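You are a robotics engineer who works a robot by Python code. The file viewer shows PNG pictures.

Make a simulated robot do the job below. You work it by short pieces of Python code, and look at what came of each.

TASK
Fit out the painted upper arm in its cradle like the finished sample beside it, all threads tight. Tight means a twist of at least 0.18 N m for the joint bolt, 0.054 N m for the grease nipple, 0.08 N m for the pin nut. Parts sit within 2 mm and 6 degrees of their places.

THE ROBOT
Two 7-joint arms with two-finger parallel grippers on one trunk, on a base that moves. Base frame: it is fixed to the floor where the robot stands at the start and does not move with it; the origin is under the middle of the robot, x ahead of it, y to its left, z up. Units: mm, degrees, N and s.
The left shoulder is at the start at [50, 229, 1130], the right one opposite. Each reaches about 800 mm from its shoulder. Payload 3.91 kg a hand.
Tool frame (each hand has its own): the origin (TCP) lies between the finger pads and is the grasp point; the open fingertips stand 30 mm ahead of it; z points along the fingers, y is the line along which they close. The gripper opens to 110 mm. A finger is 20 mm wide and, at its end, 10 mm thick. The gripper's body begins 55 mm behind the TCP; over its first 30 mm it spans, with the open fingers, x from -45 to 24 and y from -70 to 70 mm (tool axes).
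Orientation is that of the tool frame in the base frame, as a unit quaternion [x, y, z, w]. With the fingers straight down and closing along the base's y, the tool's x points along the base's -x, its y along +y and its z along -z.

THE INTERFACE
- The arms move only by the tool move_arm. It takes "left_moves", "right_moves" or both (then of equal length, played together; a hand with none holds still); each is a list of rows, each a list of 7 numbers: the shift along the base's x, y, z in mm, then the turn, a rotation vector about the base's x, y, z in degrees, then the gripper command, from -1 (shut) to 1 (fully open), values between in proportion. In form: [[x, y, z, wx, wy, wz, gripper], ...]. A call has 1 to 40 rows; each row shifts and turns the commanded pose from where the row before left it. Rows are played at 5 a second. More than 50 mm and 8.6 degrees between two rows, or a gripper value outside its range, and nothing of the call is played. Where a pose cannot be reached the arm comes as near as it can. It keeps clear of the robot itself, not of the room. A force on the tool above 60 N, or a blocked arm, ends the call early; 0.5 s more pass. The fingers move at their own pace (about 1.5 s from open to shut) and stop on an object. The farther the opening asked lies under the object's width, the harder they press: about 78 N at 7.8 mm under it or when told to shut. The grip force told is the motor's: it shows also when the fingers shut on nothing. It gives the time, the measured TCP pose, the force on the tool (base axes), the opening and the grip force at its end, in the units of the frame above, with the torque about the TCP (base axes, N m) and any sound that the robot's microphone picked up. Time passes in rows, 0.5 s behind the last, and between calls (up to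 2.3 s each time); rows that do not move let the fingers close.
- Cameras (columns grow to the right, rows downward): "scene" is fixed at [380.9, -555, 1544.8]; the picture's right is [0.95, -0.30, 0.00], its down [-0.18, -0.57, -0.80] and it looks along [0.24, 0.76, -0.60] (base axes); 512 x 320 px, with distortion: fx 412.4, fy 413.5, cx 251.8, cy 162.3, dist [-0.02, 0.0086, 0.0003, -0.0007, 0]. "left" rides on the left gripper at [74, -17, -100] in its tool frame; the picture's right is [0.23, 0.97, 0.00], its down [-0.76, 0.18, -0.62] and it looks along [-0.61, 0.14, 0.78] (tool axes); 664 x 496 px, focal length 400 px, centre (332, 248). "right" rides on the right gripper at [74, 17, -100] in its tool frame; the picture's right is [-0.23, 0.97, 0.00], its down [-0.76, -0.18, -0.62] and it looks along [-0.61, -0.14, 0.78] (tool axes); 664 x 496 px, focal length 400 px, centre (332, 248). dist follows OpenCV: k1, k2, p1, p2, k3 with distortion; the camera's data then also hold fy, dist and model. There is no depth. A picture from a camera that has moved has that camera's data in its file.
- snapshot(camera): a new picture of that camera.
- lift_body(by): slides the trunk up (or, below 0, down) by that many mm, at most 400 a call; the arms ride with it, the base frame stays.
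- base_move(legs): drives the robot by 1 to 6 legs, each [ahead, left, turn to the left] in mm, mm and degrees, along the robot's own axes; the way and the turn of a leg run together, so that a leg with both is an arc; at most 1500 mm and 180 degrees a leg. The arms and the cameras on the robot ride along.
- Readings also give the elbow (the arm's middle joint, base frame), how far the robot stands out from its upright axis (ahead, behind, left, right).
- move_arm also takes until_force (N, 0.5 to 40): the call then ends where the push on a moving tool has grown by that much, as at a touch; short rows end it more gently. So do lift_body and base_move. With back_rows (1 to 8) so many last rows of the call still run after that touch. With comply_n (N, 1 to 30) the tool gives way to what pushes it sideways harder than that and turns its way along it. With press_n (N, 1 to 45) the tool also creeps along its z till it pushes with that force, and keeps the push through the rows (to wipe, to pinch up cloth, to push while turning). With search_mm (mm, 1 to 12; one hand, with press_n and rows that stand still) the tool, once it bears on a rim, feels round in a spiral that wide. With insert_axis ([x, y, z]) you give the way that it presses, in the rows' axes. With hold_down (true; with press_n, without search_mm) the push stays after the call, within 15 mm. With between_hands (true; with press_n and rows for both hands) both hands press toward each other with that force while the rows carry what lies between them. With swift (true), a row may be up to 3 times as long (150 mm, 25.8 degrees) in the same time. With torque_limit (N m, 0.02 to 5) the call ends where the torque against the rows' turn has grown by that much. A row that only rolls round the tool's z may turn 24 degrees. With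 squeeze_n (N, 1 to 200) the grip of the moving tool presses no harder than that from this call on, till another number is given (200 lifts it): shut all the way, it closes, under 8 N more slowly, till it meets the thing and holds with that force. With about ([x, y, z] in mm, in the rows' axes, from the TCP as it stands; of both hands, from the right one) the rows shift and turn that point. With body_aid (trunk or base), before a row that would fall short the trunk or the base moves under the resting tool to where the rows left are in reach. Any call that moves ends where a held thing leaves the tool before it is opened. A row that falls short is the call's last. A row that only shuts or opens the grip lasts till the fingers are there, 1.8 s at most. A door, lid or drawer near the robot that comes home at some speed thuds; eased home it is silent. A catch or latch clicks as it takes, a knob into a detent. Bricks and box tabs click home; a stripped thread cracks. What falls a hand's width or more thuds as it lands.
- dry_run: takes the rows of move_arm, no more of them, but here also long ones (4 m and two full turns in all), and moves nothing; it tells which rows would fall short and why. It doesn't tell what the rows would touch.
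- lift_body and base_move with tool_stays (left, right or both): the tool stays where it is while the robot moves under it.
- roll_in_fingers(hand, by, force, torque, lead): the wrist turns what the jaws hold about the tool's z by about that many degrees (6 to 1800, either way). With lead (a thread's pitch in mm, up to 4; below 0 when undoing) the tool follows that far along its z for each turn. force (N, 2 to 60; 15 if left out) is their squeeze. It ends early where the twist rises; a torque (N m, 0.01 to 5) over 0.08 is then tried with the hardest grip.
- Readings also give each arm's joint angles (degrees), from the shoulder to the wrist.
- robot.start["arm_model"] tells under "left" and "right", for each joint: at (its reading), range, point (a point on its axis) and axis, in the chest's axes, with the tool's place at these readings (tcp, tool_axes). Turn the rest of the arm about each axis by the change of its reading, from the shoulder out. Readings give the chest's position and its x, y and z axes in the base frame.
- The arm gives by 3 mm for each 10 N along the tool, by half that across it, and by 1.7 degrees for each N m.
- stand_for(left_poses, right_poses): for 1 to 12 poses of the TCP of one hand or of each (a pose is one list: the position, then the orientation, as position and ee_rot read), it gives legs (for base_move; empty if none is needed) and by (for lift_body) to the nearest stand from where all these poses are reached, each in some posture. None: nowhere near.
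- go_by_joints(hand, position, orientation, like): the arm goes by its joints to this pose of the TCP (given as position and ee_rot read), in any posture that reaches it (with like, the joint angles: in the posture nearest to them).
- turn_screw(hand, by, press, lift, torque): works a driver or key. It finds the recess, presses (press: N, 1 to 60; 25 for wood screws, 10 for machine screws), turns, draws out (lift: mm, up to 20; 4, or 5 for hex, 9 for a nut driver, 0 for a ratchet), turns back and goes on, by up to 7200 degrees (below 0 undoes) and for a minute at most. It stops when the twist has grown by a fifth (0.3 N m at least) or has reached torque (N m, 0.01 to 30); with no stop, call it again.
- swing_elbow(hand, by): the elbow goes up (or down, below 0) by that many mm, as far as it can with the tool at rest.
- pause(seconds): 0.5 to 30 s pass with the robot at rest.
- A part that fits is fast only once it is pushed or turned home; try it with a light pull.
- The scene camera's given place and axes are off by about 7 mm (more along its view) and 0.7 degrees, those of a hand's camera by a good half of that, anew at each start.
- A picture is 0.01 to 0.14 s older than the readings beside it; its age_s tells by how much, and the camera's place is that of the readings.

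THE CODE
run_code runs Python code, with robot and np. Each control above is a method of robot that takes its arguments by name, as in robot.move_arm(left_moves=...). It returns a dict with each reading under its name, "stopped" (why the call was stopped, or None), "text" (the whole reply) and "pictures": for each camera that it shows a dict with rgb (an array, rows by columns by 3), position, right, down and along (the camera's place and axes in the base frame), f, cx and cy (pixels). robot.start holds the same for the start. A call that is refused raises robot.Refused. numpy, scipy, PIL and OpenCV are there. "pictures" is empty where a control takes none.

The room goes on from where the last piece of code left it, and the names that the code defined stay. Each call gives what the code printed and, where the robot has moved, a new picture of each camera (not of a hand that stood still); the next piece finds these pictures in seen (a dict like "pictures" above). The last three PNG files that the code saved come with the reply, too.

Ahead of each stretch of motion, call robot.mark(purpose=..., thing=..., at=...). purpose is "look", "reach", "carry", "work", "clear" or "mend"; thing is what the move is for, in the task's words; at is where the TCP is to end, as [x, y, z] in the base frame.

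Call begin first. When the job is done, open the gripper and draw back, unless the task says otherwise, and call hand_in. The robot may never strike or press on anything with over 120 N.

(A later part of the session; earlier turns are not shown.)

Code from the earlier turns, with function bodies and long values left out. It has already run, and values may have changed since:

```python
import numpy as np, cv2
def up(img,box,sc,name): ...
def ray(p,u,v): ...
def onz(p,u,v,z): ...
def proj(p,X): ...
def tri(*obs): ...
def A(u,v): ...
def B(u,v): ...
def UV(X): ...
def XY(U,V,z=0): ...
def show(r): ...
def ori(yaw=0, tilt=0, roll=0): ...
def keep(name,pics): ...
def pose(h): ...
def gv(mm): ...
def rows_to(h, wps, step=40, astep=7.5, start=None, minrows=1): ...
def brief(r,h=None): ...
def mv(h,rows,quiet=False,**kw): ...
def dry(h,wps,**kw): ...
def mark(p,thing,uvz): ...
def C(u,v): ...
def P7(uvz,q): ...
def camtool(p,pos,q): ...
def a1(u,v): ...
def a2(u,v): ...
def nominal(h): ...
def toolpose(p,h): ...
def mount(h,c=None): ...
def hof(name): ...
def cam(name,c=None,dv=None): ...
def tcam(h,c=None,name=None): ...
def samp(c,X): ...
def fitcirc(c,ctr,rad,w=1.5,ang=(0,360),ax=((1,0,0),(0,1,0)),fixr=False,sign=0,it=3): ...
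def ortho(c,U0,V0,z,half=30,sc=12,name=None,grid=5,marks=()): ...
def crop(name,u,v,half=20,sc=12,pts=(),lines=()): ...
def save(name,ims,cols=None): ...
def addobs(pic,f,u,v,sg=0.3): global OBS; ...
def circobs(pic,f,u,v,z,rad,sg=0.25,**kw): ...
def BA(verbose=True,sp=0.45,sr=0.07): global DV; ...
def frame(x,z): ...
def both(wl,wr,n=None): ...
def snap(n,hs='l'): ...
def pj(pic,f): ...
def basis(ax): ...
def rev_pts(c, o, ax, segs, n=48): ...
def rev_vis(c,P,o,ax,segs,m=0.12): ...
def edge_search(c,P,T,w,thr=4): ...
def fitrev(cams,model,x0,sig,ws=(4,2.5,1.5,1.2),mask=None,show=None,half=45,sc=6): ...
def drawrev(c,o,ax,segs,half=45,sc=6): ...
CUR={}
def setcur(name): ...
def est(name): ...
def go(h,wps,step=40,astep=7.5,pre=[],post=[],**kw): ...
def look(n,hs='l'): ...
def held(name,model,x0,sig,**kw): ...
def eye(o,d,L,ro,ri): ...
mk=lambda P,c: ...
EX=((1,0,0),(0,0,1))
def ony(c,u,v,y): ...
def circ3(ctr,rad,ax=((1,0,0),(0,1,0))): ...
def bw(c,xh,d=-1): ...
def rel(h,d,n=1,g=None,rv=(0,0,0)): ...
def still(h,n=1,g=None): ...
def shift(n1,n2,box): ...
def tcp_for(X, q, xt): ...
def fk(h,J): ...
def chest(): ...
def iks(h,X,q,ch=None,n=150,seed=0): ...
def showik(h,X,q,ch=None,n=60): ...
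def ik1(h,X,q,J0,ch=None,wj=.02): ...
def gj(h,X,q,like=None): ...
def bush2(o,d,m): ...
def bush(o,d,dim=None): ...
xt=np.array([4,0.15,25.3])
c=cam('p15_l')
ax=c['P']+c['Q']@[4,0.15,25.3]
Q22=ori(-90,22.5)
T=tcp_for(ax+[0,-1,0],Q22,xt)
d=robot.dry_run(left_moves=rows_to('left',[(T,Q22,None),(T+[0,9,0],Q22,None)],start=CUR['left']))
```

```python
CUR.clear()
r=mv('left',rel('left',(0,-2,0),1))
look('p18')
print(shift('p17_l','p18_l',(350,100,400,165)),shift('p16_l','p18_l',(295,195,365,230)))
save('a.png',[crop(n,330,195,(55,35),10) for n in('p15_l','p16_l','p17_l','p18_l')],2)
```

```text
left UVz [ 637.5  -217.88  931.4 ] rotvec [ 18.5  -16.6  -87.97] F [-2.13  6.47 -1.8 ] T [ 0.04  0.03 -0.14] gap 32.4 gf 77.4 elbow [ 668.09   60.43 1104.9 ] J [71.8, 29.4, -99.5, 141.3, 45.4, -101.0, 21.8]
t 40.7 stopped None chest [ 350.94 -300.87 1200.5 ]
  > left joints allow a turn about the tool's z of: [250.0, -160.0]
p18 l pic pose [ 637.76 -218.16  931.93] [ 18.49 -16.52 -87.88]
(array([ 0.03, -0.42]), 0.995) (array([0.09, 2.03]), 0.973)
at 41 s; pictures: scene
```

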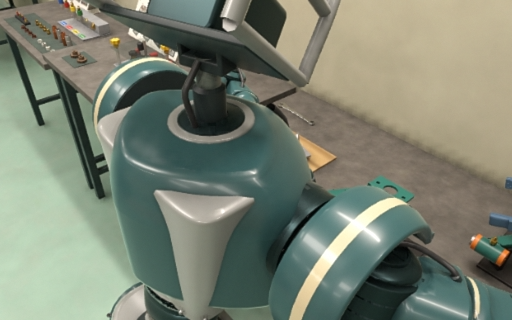

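View /workdir/runs/start0/a.png

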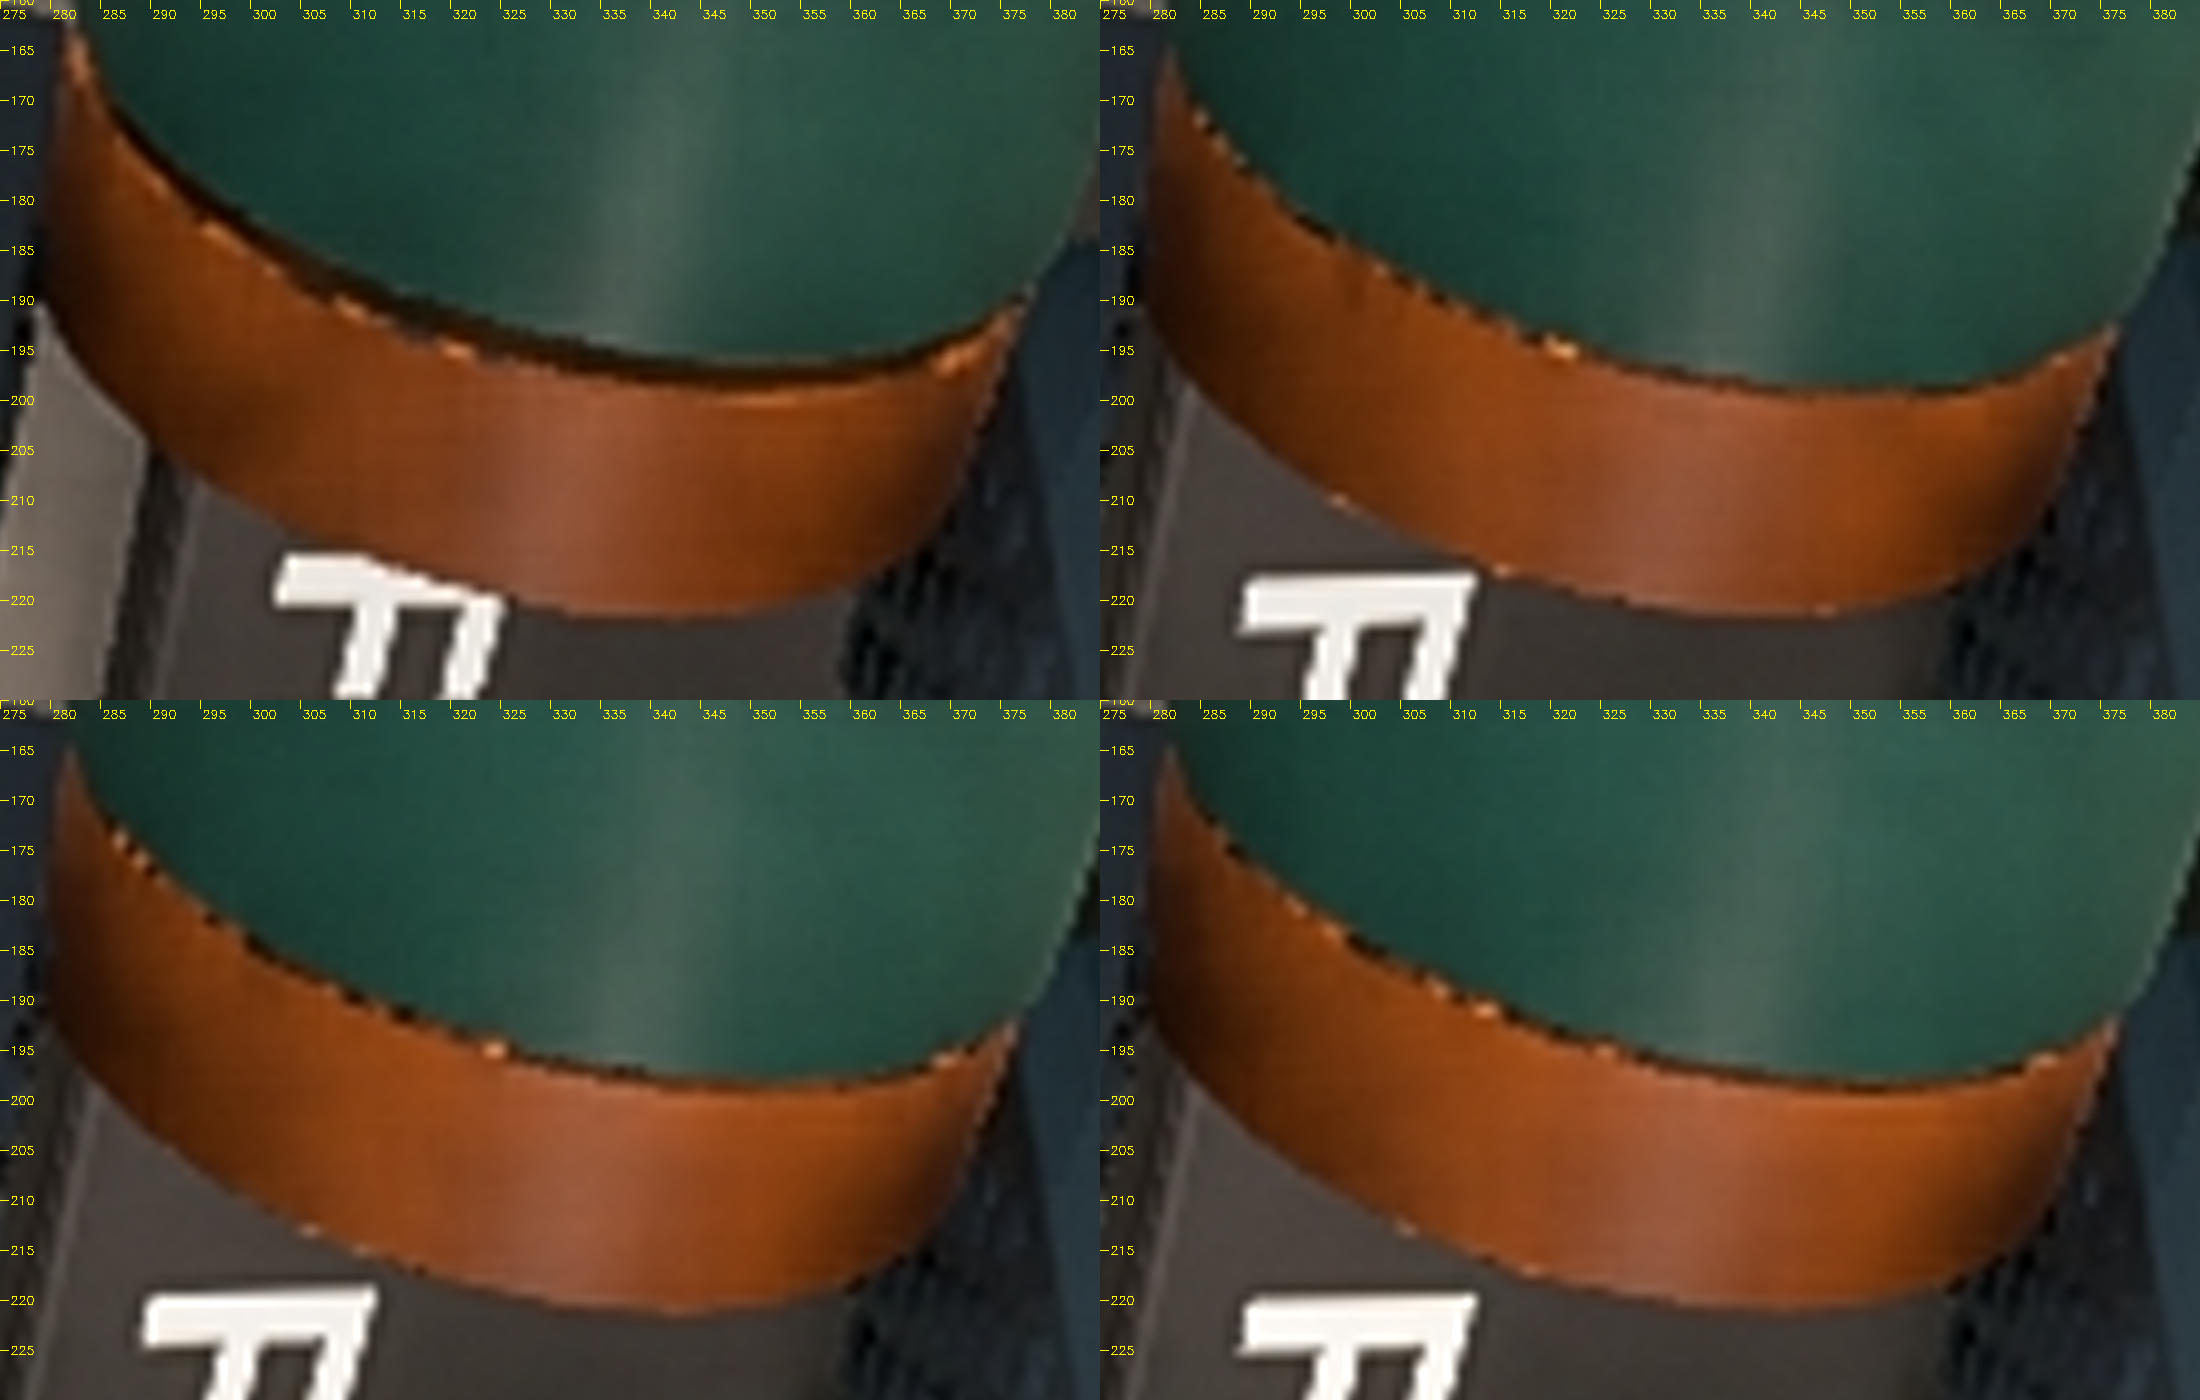

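```python
Q22=ori(-90,22)
P=cam('p18_l')['P']
w=[(P+[0,-8,4],None,gv(41),10),(P+[12,-6,45],ori(-90,12),gv(46)),((660,-130,985),ori(-90),None),((625,120,950),None,None),((612.6,213,925),None,None)]
xt2=np.array([-4,0,25.3])
w2=[((612.6,215,890),None,None),((615,212,920),None,None),((660,0,985),None,None),((660,-200,990),None,None),((655,-365,985),ori(-90,10),None),(tcp_for((648,-374,908.5),Q22,xt2),Q22,None),(tcp_for((648,-407,908.5),Q22,xt2),Q22,None),((650,-390,985),ori(-90),None),((648,-497,985),None,None),((648,-497,923),None,None),((648,-455,923),None,None)]
dry('left',w+w2,step=400,astep=90)
```

```text
every row is in reach
at 41 s; pictures: scene
```

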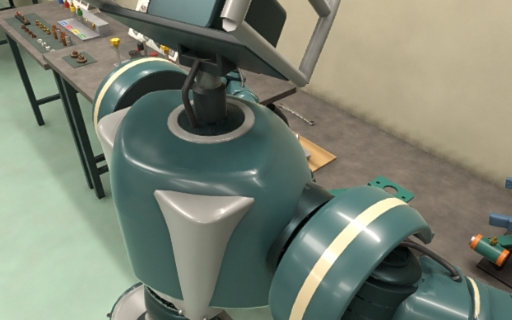

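```python
mark('clear','bush',P+[12,-6,45])
CUR.clear()
r=mv('left',still('left',1,gv(39)),quiet=True)
st=(XY(*(P+[0,-2.5,0])),pose('left')[1]);CUR['left']=st
mark('reach','bush',(612.6,215,890.5))
r=go('left',w)
look('p19')
x=fitrev([cam('p19_l')],lambda x:bush(x[:3],(x[3],-1,0)),[612.6,211,865.3,0],[2,4,.3,.03],ws=(6,4,2.5,1.5,1.2),show='a.png',half=70,sc=6)
print(cam('p19_l')['P'])
```

```text
left UVz [612.83 214.12 924.7 ] rotvec [ -0.07  -0.37 -89.73] F [-0.22 -0.56  0.3 ] T [ 0.02 -0.01  0.01] gap 46.4 gf 0.1 elbow [ 334.04  228.29 1231.  ] J [66.8, 107.7, -89.3, 113.8, 88.0, -67.3, -83.0]
t 45.4 stopped None chest [ 351.94 -302.68 1201.6 ]
  > left joints allow a turn about the tool's z of: [90.0, -250.0]
p19 l pic pose [613.63 212.79 926.49] [ -0.04  -0.56 -89.65]
fit [612.35 211.5  865.68  -0.  ] med 0.28 n 260
[613.23 213.45 925.6 ]
at 45 s; pictures: scene, left, a.png
```

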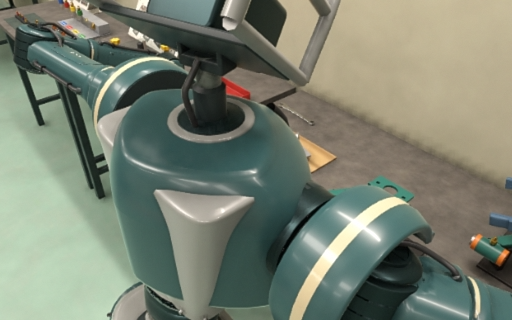

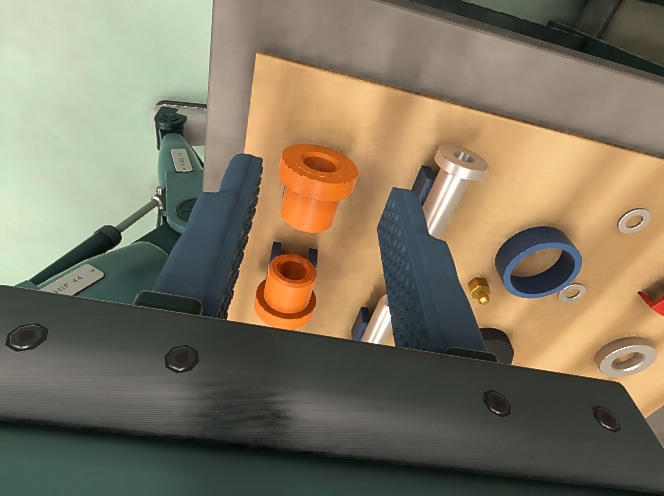

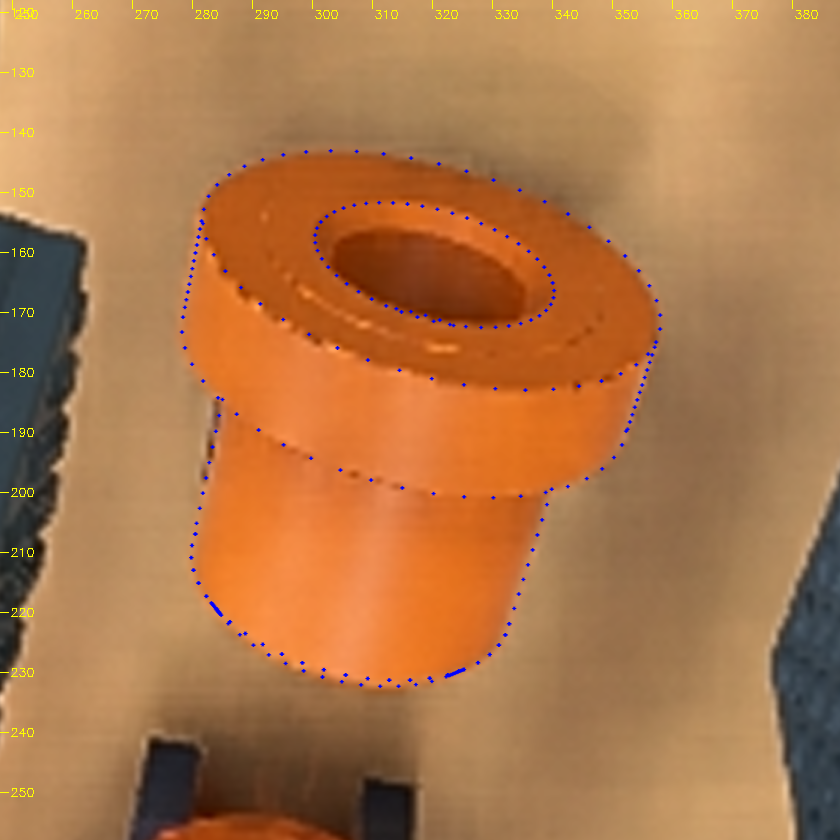

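```python
r=go('left',[((612.4,215.4,890.7),ori(-90),gv(43),12)],post=still('left',1,gv(43))+still('left',3,-1))
look('p20')
xh=held('p20_l',lambda x:bush(x[:3],(-1,x[3],x[4])),[-4,0.2,25.3,0,0],[2,2,.4,.02,.02],show='a.png',half=80,sc=5)
print(cam('p20_l')['P'])
```

```text
left UVz [612.48 214.05 890.6 ] rotvec [  0.3    0.2  -90.14] F [ 0.41 -0.06 -0.1 ] T [-0.03  0.07 -0.03] gap 32.3 gf 78.1 elbow [ 347.94  230.65 1225.5 ] J [63.9, 104.8, -93.0, 111.8, 85.0, -61.3, -81.8]
t 47.3 stopped None chest [ 351.94 -302.68 1201.6 ]
  > left_mean force: [-0.12, -0.15, 0.24]
  > right_mean force: [0.26, -0.03, -0.09]
  > left joints allow a turn about the tool's z of: [90.0, -250.0]
p20 l pic pose [611.98 213.86 891.03] [  0.14   0.19 -90.09]
fit [-2.44  0.07 25.13 -0.   -0.02] med 0.22 n 239
[612.23 213.96 890.81]
at 47 s; pictures: scene, left, a.png
```

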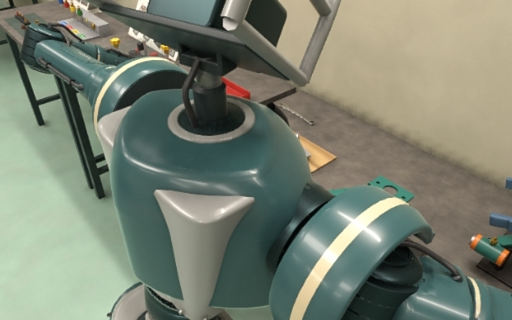

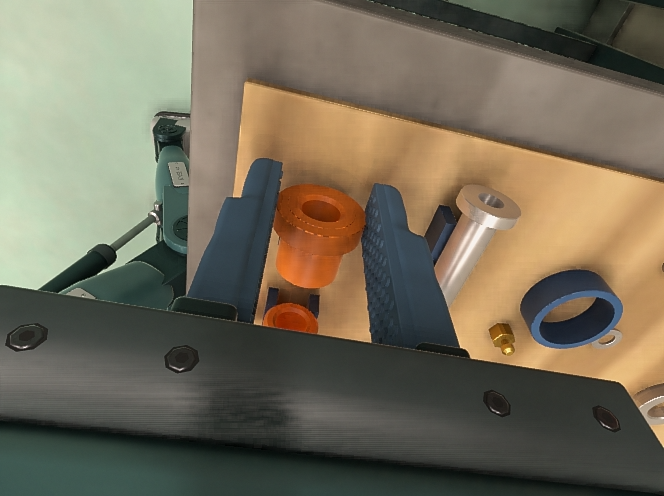

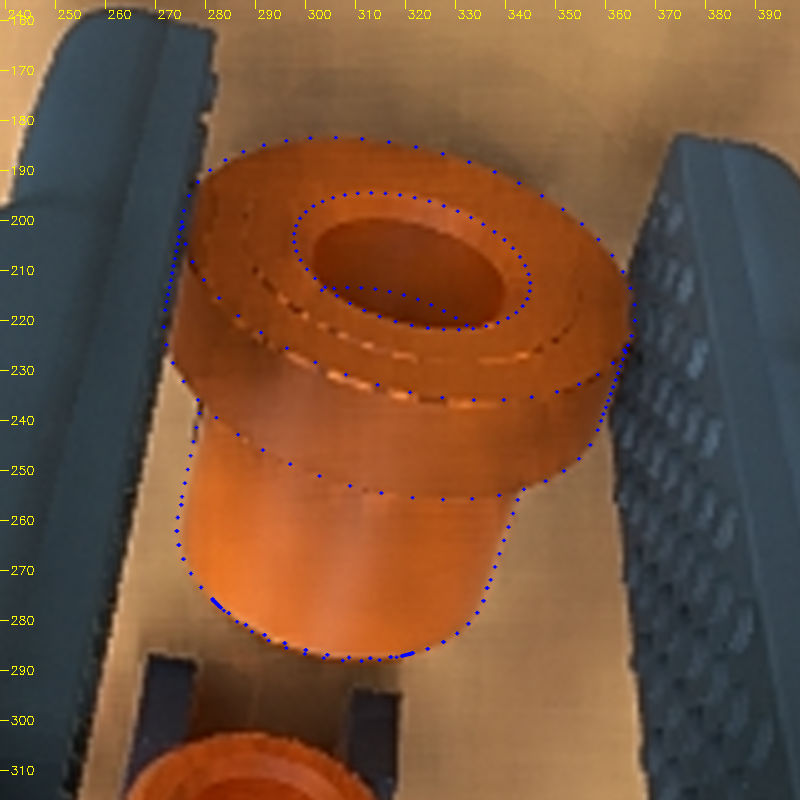

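```python
Q24=ori(-90,24);xt=np.array([-2.5,0.1,25.3])
T=tcp_for((648,-374.5,908.7),Q24,xt)
w=[((612.5,213,915),ori(-90),None,25),((645,100,960),None,None,45),((665,-120,990),None,None,45),((660,-340,985),ori(-90,10),None,45),(tcp_for((648,-372,935),Q24,xt),Q24,None,25),(T,Q24,None,13)]
d=robot.dry_run(left_moves=rows_to('left',w,start=CUR['left']));print(d['text'])
if 'every row' in d['text']:
    mark('carry','bush',T)
    r=go('left',w)
    look('p21','lr')
    c=cam('p21_l');print(T)
    xh=held('p21_l',lambda x:bush(x[:3],(-1,x[3],x[4])),[*xt,0,0],[1,1,.3,.02,.02],ws=(2,1.5,1.2))
    print('held face',c['P']+c['Q']@xh[:3],c['Q']@[-1,xh[3],xh[4]])
    ER=np.array([647.8,-430.5,908.9])
    save('a.png',crop('p21_l',300,280,60,8,lines=[proj(c,circ3(ER+[0,21.8,0],17,EX)),proj(c,circ3(ER+[0,21.8,0],13,EX))]))
```

```text
every row is in reach
left UVz [ 639.09 -370.92  932.4 ] rotvec [ 18.38 -18.69 -88.38] F [-0.74  0.84  0.1 ] T [0.04 0.   0.  ] gap 32.3 gf 78.2 elbow [ 704.93 -108.9  1140.2 ] J [79.9, -2.6, -102.5, 117.7, 55.3, -96.9, 32.4]
t 51.5 stopped None chest [ 352.67 -302.22 1199.4 ]
  > left joints allow a turn about the tool's z of: [220.0, -150.0]
p21 l pic pose [ 638.43 -370.85  930.86] [ 18.48 -18.71 -88.2 ]
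p21 r pic pose [ 840.08 -551.25 1059.46] [ 50.85  62.65 -66.46]
[ 637.62 -372.    931.77]
fit [-2.39  0.07 24.99  0.   -0.02] med 0.13 n 236
held face [ 648.88 -373.32  908.79] [-0.   -1.    0.02]
at 52 s; pictures: scene, left, a.png
```

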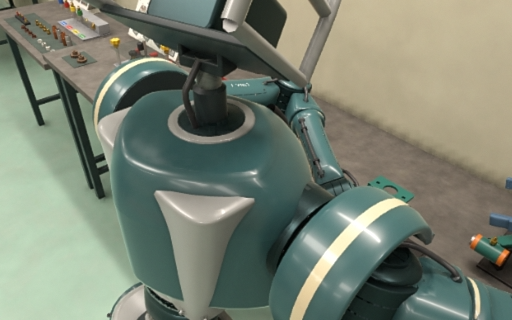

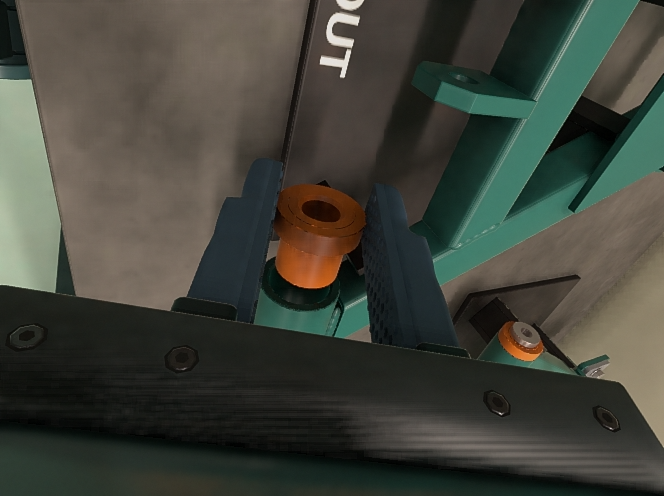

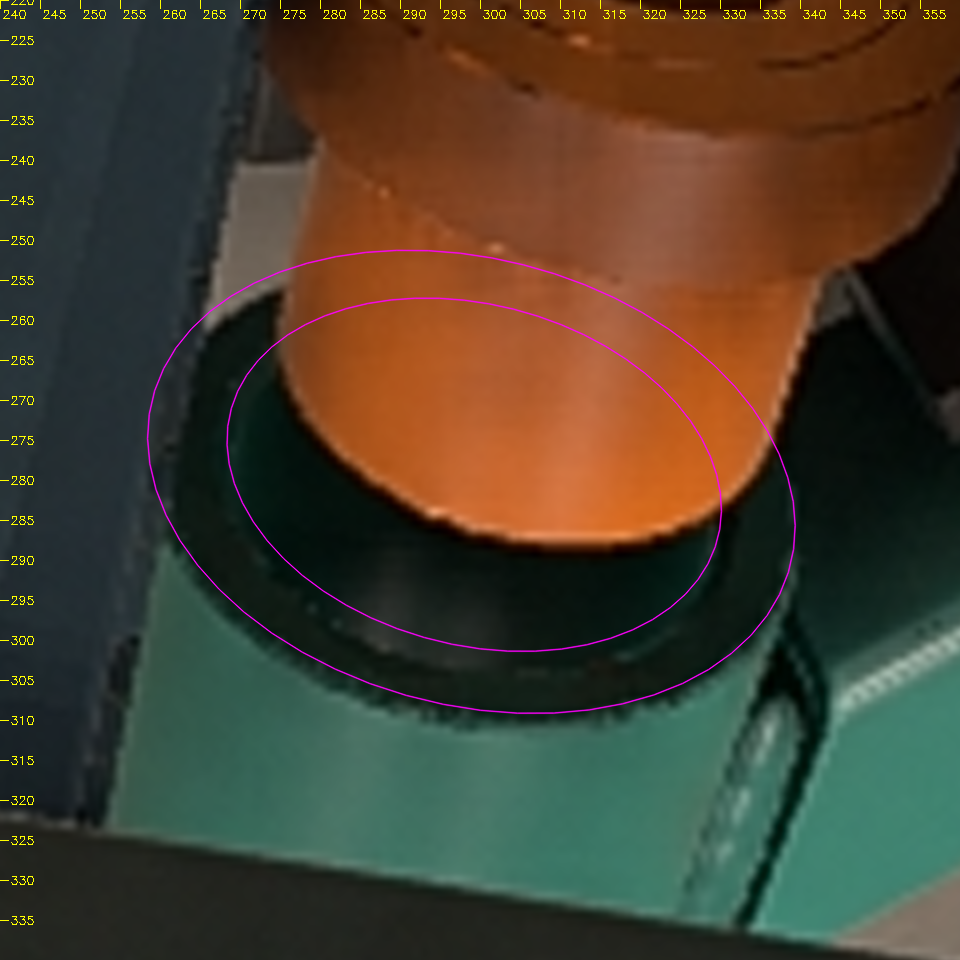

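```python
mark('work','bush',(638,-398,932))
CUR.clear()
r=mv('left',rel('left',(-.4,-3.5,.5),1)+rel('left',(0,-20,0),4)+rel('left',(0,-11,0),6),until_force=25)
look('p22')
save('a.png',crop('p22_l',320,250,75,6))
```

```text
left UVz [ 638.49 -397.75  931.6 ] rotvec [ 19.19 -17.93 -88.28] F [ 0.34 17.12 -1.2 ] T [ 0.26 -0.01 -0.01] gap 32.3 gf 77.6 elbow [ 701.92 -136.38 1139.8 ] J [79.1, -8.2, -101.7, 111.0, 56.4, -97.7, 31.0]
t 54.0 stopped None chest [ 351.6 -300.6 1200.5]
  > left joints allow a turn about the tool's z of: [210.0, -160.0]
  > heard: snap
p22 l pic pose [ 638.64 -399.19  930.94] [ 19.23 -18.02 -88.29]
at 54 s; pictures: scene, left, a.png
```

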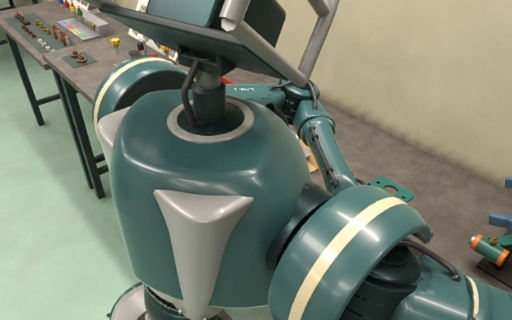

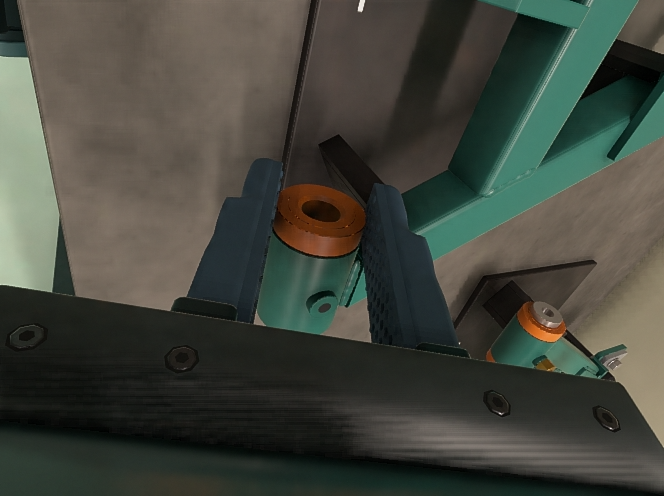

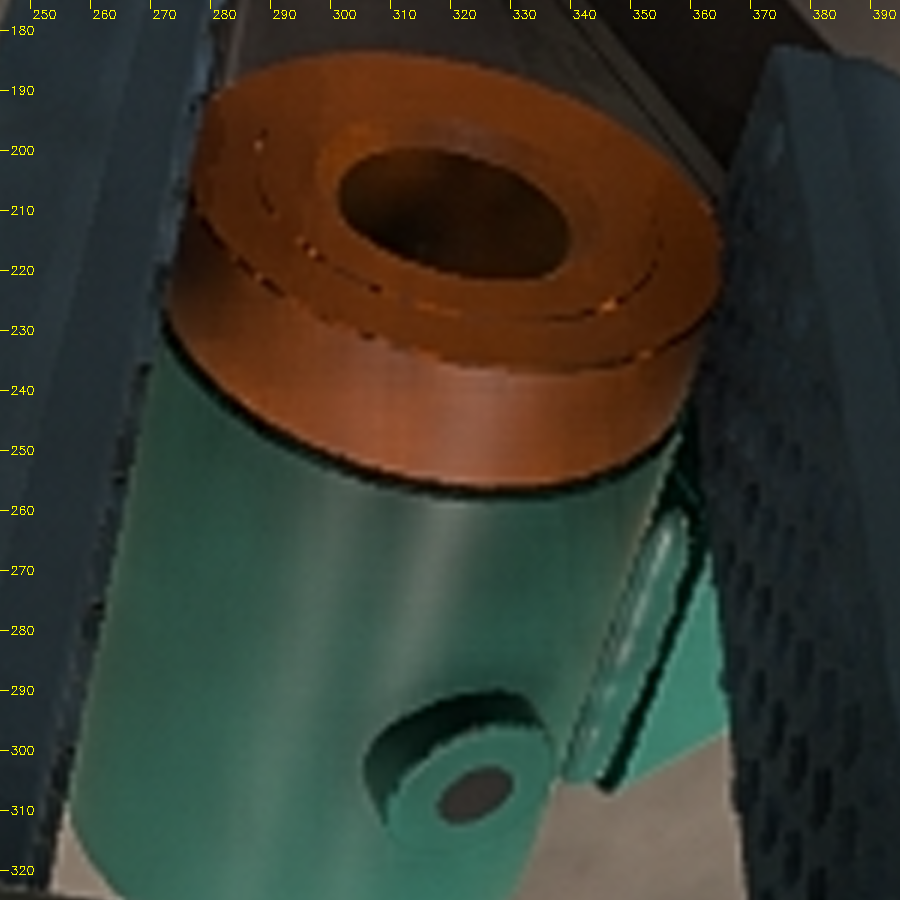

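```python
CUR.clear()
r=mv('left',rel('left',(0,9.8,0),4))
look('p23')
F=UV(r['left_wrist_force']);sh=shift('p22_l','p23_l',(295,280,350,322));print(sh)
if F[1]<-3 and abs(sh[0][1])<2.5:
    P=cam('p23_l')['P']
    mark('clear','bush',P+[12,8,45])
    r=mv('left',still('left',1,gv(39)),quiet=True)
    CUR['left']=(XY(*(P+[0,2,0])),pose('left')[1])
    mark('reach','bush',(612.6,119,880))
    r=go('left',[(P+[0,9,4],None,gv(41),10),(P+[12,10,48],ori(-90,13),gv(46)),((660,-150,990),ori(-90),None,45),((635,40,960),None,None,45),((612.6,118,925),None,None)])
    look('p24')
    x=fitrev([cam('p24_l')],lambda x:bush(x[:3],(x[3],1,0)),[612.6,120.5,865.3,0],[2,4,.3,.03],ws=(6,4,2.5,1.5,1.2),show='a.png',half=70,sc=6)
    print(cam('p24_l')['P'])
```

```text
left UVz [ 637.79 -397.35  930.6 ] rotvec [ 18.41 -18.71 -88.7 ] F [ 1.62 -4.54 -3.  ] T [ 0.23  0.05 -0.1 ] gap 32.3 gf 78.0 elbow [ 701.14 -132.71 1136.  ] J [79.1, -7.2, -101.8, 112.4, 55.8, -97.1, 31.1]
t 55.0 stopped None chest [ 352.18 -302.88 1199.1 ]
  > left joints allow a turn about the tool's z of: [210.0, -160.0]
p23 l pic pose [ 639.28 -398.05  931.64] [ 18.62 -18.45 -88.63]
(array([-0.36, -0.17]), 0.993)
left UVz [613.16 120.16 926.5 ] rotvec [  0.2   -0.3  -89.82] F [-0.81  0.65  0.6 ] T [ 0.02 -0.01  0.  ] gap 46.4 gf 0.1 elbow [ 351.97  231.83 1218.6 ] J [67.8, 104.0, -89.4, 129.6, 80.3, -70.2, -62.6]
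t 59.8 stopped None chest [ 351.09 -302.12 1197.7 ]
  > left joints allow a turn about the tool's z of: [110.0, -230.0]
p24 l pic pose [612.99 119.42 927.39] [  0.12  -0.36 -89.86]
fit [612.95 118.94 865.49  -0.01] med 0.18 n 320
[613.08 119.79 926.95]
at 60 s; pictures: scene, left, a.png
```

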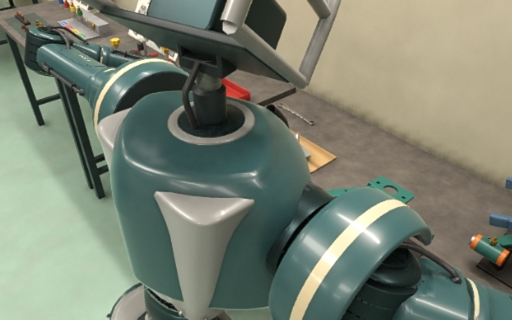

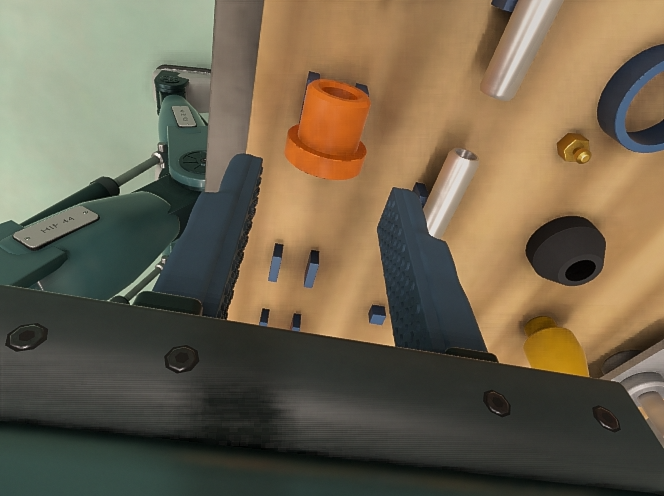

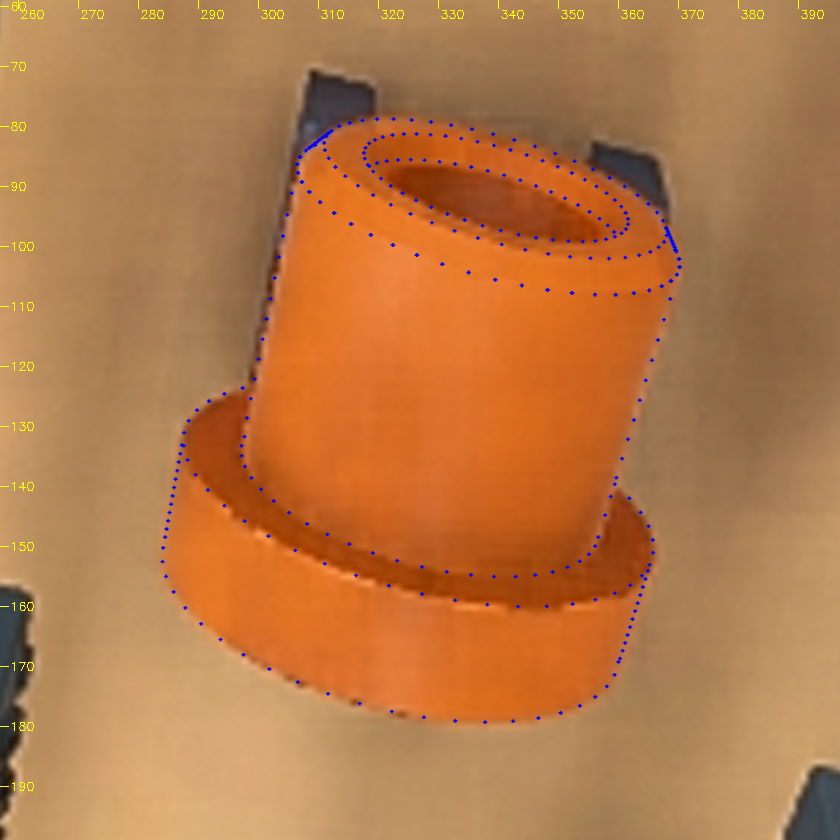

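```python
r=go('left',[((612.8,116.8,881),ori(-90),gv(43),15)],post=still('left',1,gv(43))+still('left',3,-1))
look('p25')
P=cam('p25_l')['P'];print(P)
xh=held('p25_l',lambda x:bush(x[:3],(1,x[3],x[4])),[119-P[1],0.2,P[2]-865.4,0,0],[2,2,.4,.02,.02],show='a.png',half=80,sc=5)
```

```text
left UVz [611.8  114.13 879.8 ] rotvec [  0.2    0.35 -89.98] F [1.21 0.05 0.9 ] T [-0.02 -0.06 -0.01] gap 32.0 gf 77.6 elbow [ 376.49  237.78 1210.7 ] J [63.0, 99.3, -94.1, 126.8, 73.7, -63.4, -58.6]
t 61.9 stopped None chest [ 351.05 -302.21 1197.7 ]
  > left_mean force: [0.55, 0.15, 0.32]
  > right_mean force: [0.02, 0.13, -0.08]
  > left joints allow a turn about the tool's z of: [110.0, -230.0]
p25 l pic pose [611.51 114.33 880.62] [  0.11   0.41 -89.9 ]
[611.66 114.23 880.21]
fit [ 3.96  0.31 14.65  0.    0.01] med 0.17 n 321
at 62 s; pictures: scene, left, a.png
```

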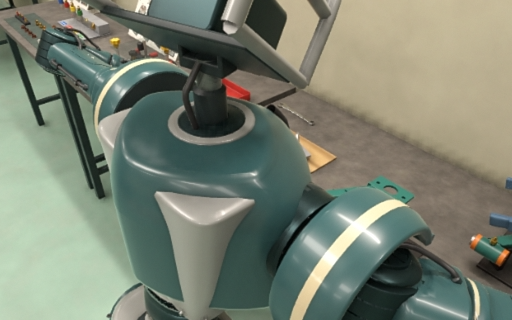

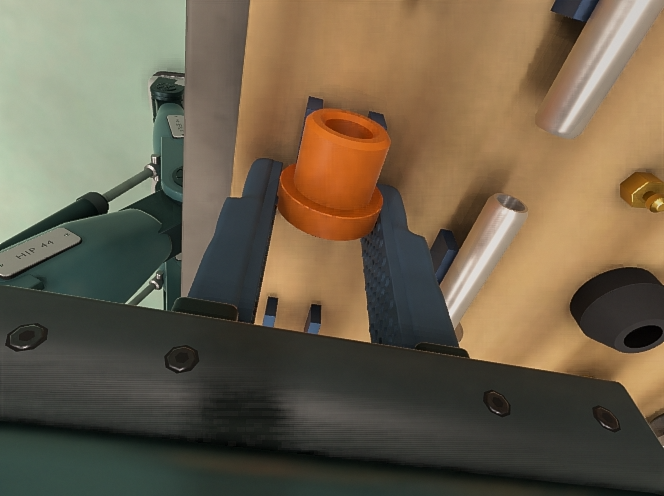

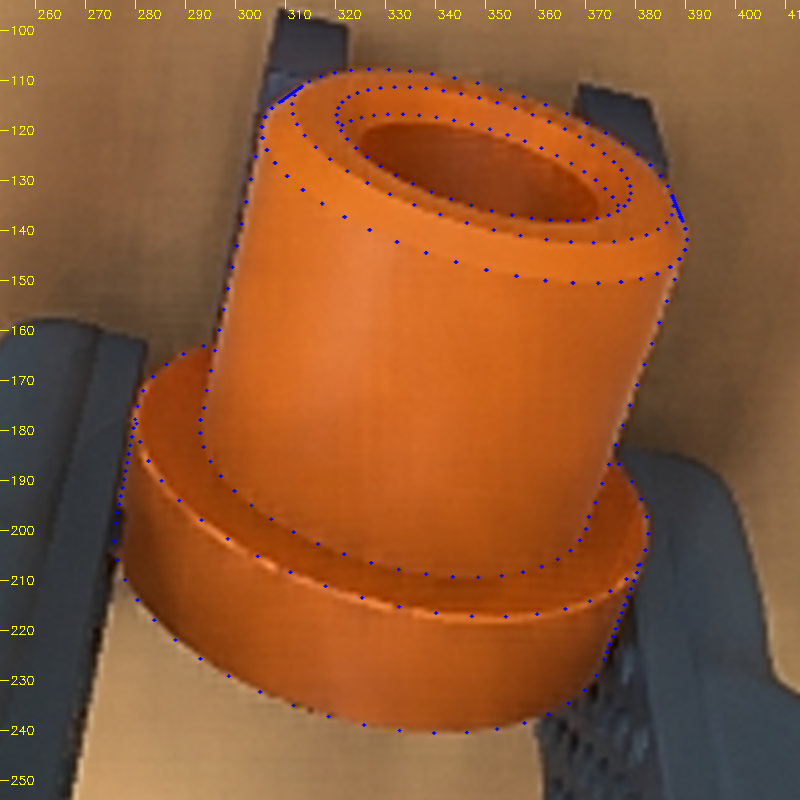

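```python
xt=np.array([4,0.25,14.7]);Q0=ori(-90)
T=tcp_for((647.6,-486.5,908.7),Q0,xt)
w=[((612,114,905),Q0,None,25),((645,20,960),None,None,45),((665,-130,988),None,None,45),((652,-470,985),None,None,48),(T+[0,-2,30],None,None,25),(T,None,None,15)]
d=robot.dry_run(left_moves=rows_to('left',w,start=CUR['left']));print(d['text'])
if 'every row' in d['text']:
    mark('carry','bush',T)
    r=go('left',w)
    look('p26','lr')
    c=cam('p26_l');print(T)
    xh=held('p26_l',lambda x:bush(x[:3],(1,x[3],x[4])),[*xt,0,0],[1,1,.3,.02,.02],ws=(2,1.5,1.2))
    print('held face',c['P']+c['Q']@xh[:3],c['Q']@[1,xh[3],xh[4]])
    xe=fitrev([c],lambda x:(x[:3],(0,-1,0),[(0,43.5,17,17,0)]),[647.8,-408.8,909],[2,.7,1],ws=(5,3,2,1.5,1.2),mask=lambda P,c:(P[:,0]<650)|(P[:,1]<-448))
    circobs('p26_l','nR',*proj(c,[648,-430.5,928.6])[0],928.6,2.5,w=1.5)
    save('a.png',crop('p26_l',345,110,110,4,lines=[proj(c,circ3(xe-[0,43.5,0],17,EX))]))
```

```text
every row is in reach
left UVz [ 648.09 -490.39  923.  ] rotvec [ -0.12   0.02 -89.98] F [-0.3   0.34 -0.4 ] T [-0.06  0.    0.  ] gap 31.7 gf 77.8 elbow [ 674.76 -194.   1127.5 ] J [75.3, -18.4, -94.0, 80.4, 76.2, -88.3, 9.7]
t 66.5 stopped None chest [ 351.42 -301.82 1199.7 ]
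  > left joints allow a turn about the tool's z of: [180.0, -170.0]
p26 l pic pose [ 647.17 -491.69  923.29] [ -0.16   0.01 -90.03]
p26 r pic pose [ 840.21 -549.71 1060.29] [ 50.69  62.5  -66.54]
[ 647.35 -490.5   923.4 ]
fit [ 3.96  0.31 14.66  0.    0.01] med 0.17 n 198
held face [ 647.92 -487.1   908.47] [ 0.    1.   -0.01]
fit [ 646.24 -409.63  911.37] med 0.18 n 33
p26_l nR [ 647.91 -429.36  928.6 ] 3.05 0.51 [ 1.36 -6.07]
at 67 s; pictures: scene, left, a.png
```

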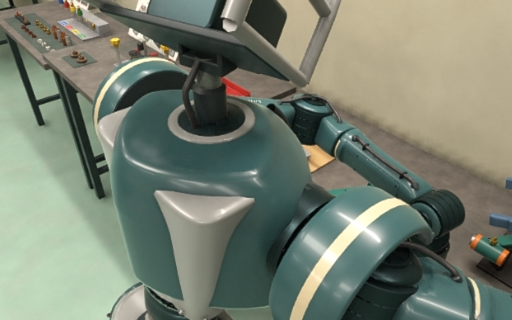

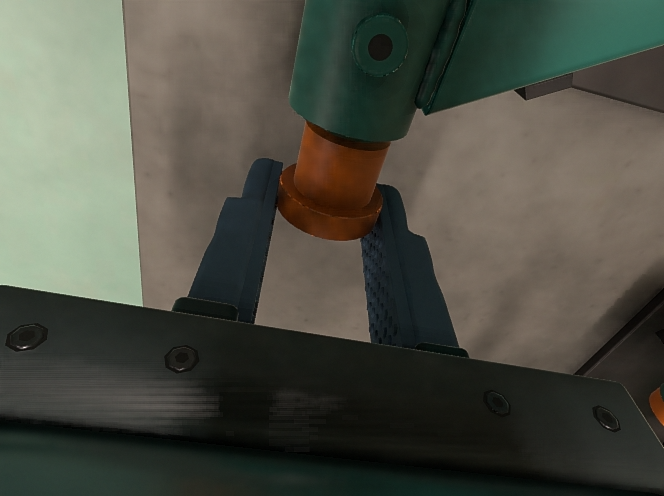

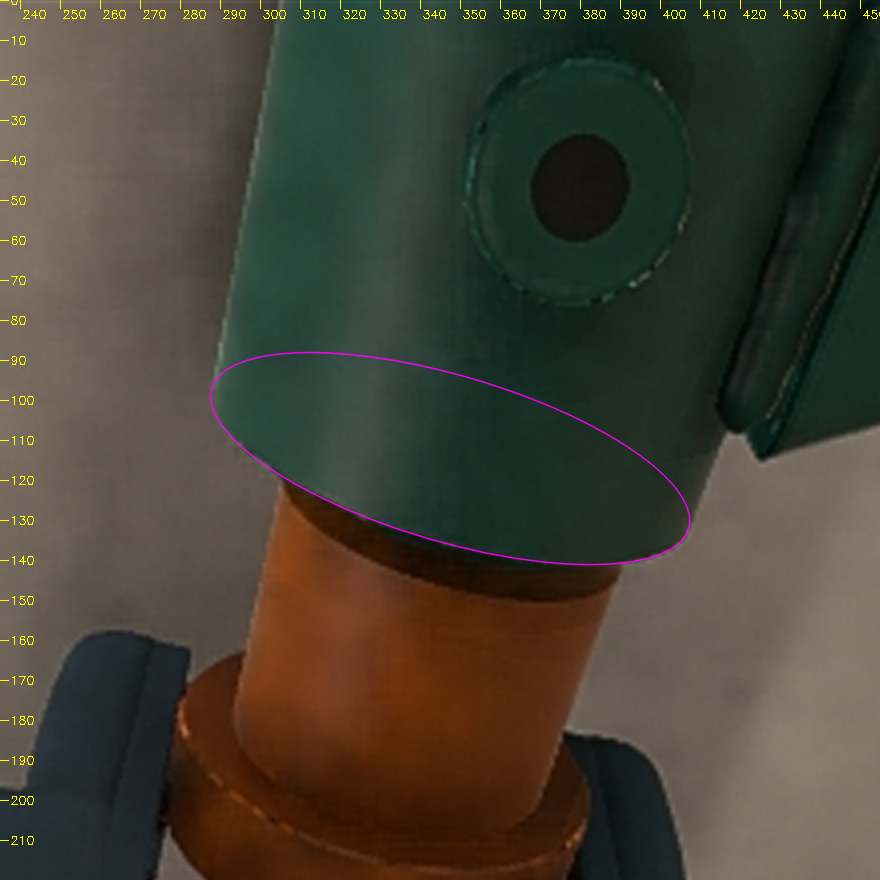

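```python
Xn=circobs('p26_l','nR',380,47,928.6,2.5,w=.6)
mark('work','bush',(646.5,-465,924))
CUR.clear()
r=mv('left',rel('left',(-1.2,3.5,.9),1)+rel('left',(0,20,0),4)+rel('left',(0,10.5,0),6),until_force=25)
look('p27')
save('a.png',crop('p27_l',340,180,75,6))
```

```text
p26_l nR [ 646.8  -432.47  928.6 ] 2.59 0.0 [-0.15  0.15]
left UVz [ 647.47 -466.84  923.7 ] rotvec [ -0.72  -1.03 -90.14] F [ 3.3  -7.59 -4.7 ] T [-0.24 -0.03  0.  ] gap 32.3 gf 78.3 elbow [ 686.88 -165.35 1122.  ] J [75.2, -13.1, -93.7, 87.9, 75.3, -88.1, 11.6]
t 69.4 stopped stopped in row 11 (left hand): the force on the tool changed by as much as was asked; the commanded pose now lies on the row's line, as far along as the tool got chest [ 351.31 -302.64 1200.3 ]
  > left joints allow a turn about the tool's z of: [180.0, -170.0]
  > heard: snap
  > stopped in row 11 (left hand): the force on the tool changed by as much as was asked; the commanded pose now lies on the row's line, as far along as the tool got
p27 l pic pose [ 647.81 -466.5   922.87] [ -0.78  -0.95 -90.07]
at 69 s; pictures: scene, left, a.png
```

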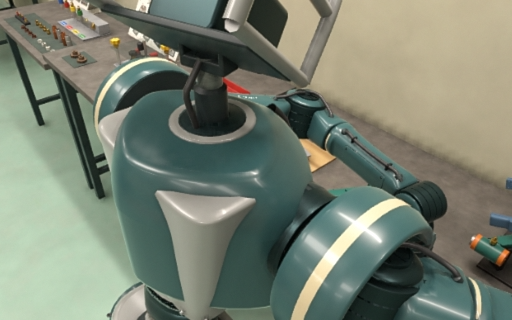

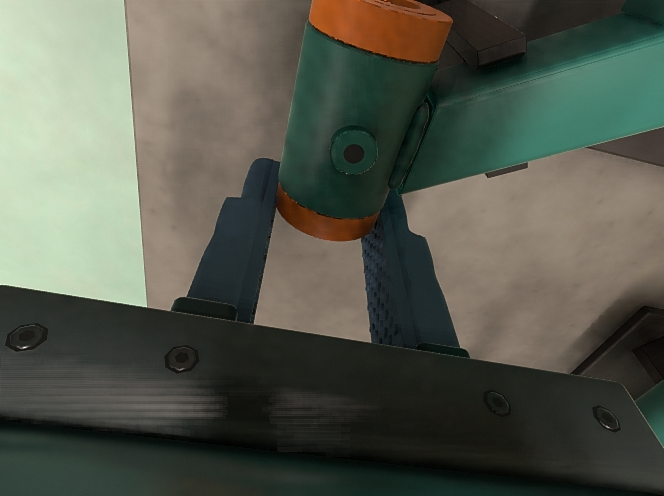

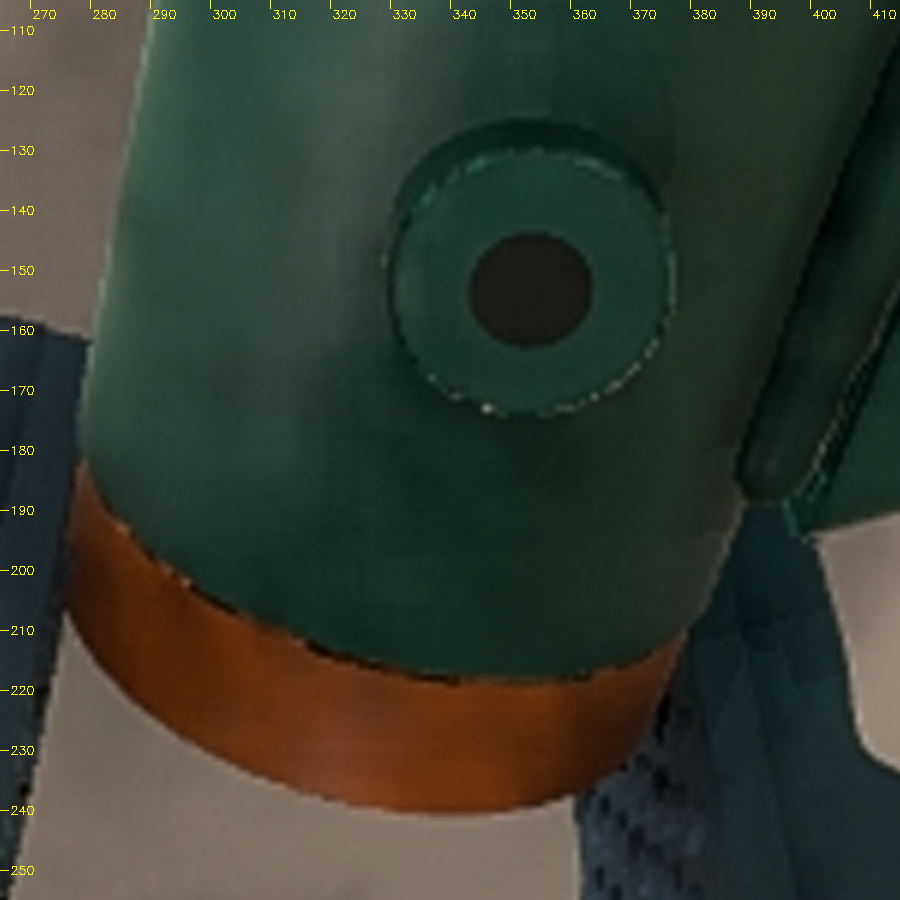

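```python
CUR.clear()
r=mv('left',rel('left',(0,-4.5,0),3))
look('p28');print(shift('p27_l','p28_l',(320,120,385,180)))
def sleeve(o,d,m): # o: outer face of the head
    return np.array(o),d,[(0,m[0],m[1],m[1],0),(m[0],m[2]-1,m[3],m[3],0),(m[2]-1,m[2],m[3],m[3]-1,0)]
print(tri((cam('p5_l'),607,42),(cam('p25_l'),512,203),(cam('p24_l'),465,154)),tri((cam('p19_l'),463,157),(cam('p20_l'),491,201),(cam('p0_l'),*B(1135,420)[1:])))
```

```text
left UVz [ 647.48 -467.06  923.6 ] rotvec [ -0.2   -0.35 -90.08] F [ 1.92  3.43 -1.6 ] T [-0.19 -0.01 -0.05] gap 32.3 gf 78.1 elbow [ 686.55 -168.02 1118.1 ] J [75.2, -13.9, -93.8, 86.8, 75.6, -88.8, 11.4]
t 70.0 stopped None chest [ 352.56 -301.96 1199.2 ]
  > left joints allow a turn about the tool's z of: [180.0, -170.0]
p28 l pic pose [ 648.52 -466.51  923.19] [ -0.27  -0.21 -89.97]
(array([ 0.44, -1.81]), 0.964)
(array([673.99, 133.39, 860.36]), [0.65, 0.64, 0.53]) (array([671.27, 228.3 , 865.08]), [0.11, 0.11, 0.01])
at 70 s; pictures: scene
```

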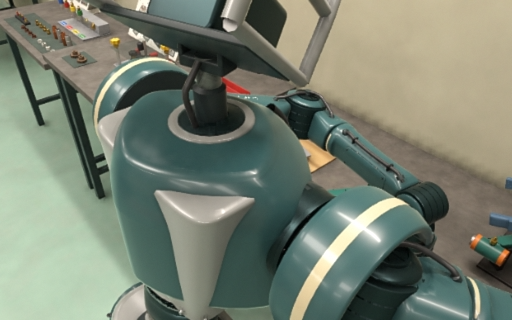

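```python
save('c.png',[crop(n,330,205,(55,35),8) for n in('p27_l','p28_l')],2)
xa=fitrev([cam('p3_l'),cam('p4_l'),cam('p5_l')],lambda x:sleeve(x[:3],(x[3],1,x[4]),x[5:]),[671.3,68,865,0,0,4,10.5,65,6.9],[3,3,3,.02,.02,1,1,3,1],ws=(8,5,3,2,1.5,1.2),show='a.png',half=130,sc=2)
xb=fitrev([cam('p19_l'),cam('p1_l'),cam('p20_l')],lambda x:sleeve(x[:3],(x[3],-1,x[4]),x[5:]),[671.3,228.3,865,0,0,*xa[5:]],[3,3,3,.02,.02,1,1,3,1],ws=(3,2,1.5,1.2),show='b.png',half=70,sc=4)
```

```text
fit [672.7   66.63 862.2    0.    -0.01   4.92  11.29  67.61   6.83] med 0.27 n 539
fit [671.69 227.95 863.91   0.    -0.     4.64  11.31  66.9    6.91] med 0.16 n 598
at 70 s; pictures: c.png, a.png, b.png
```

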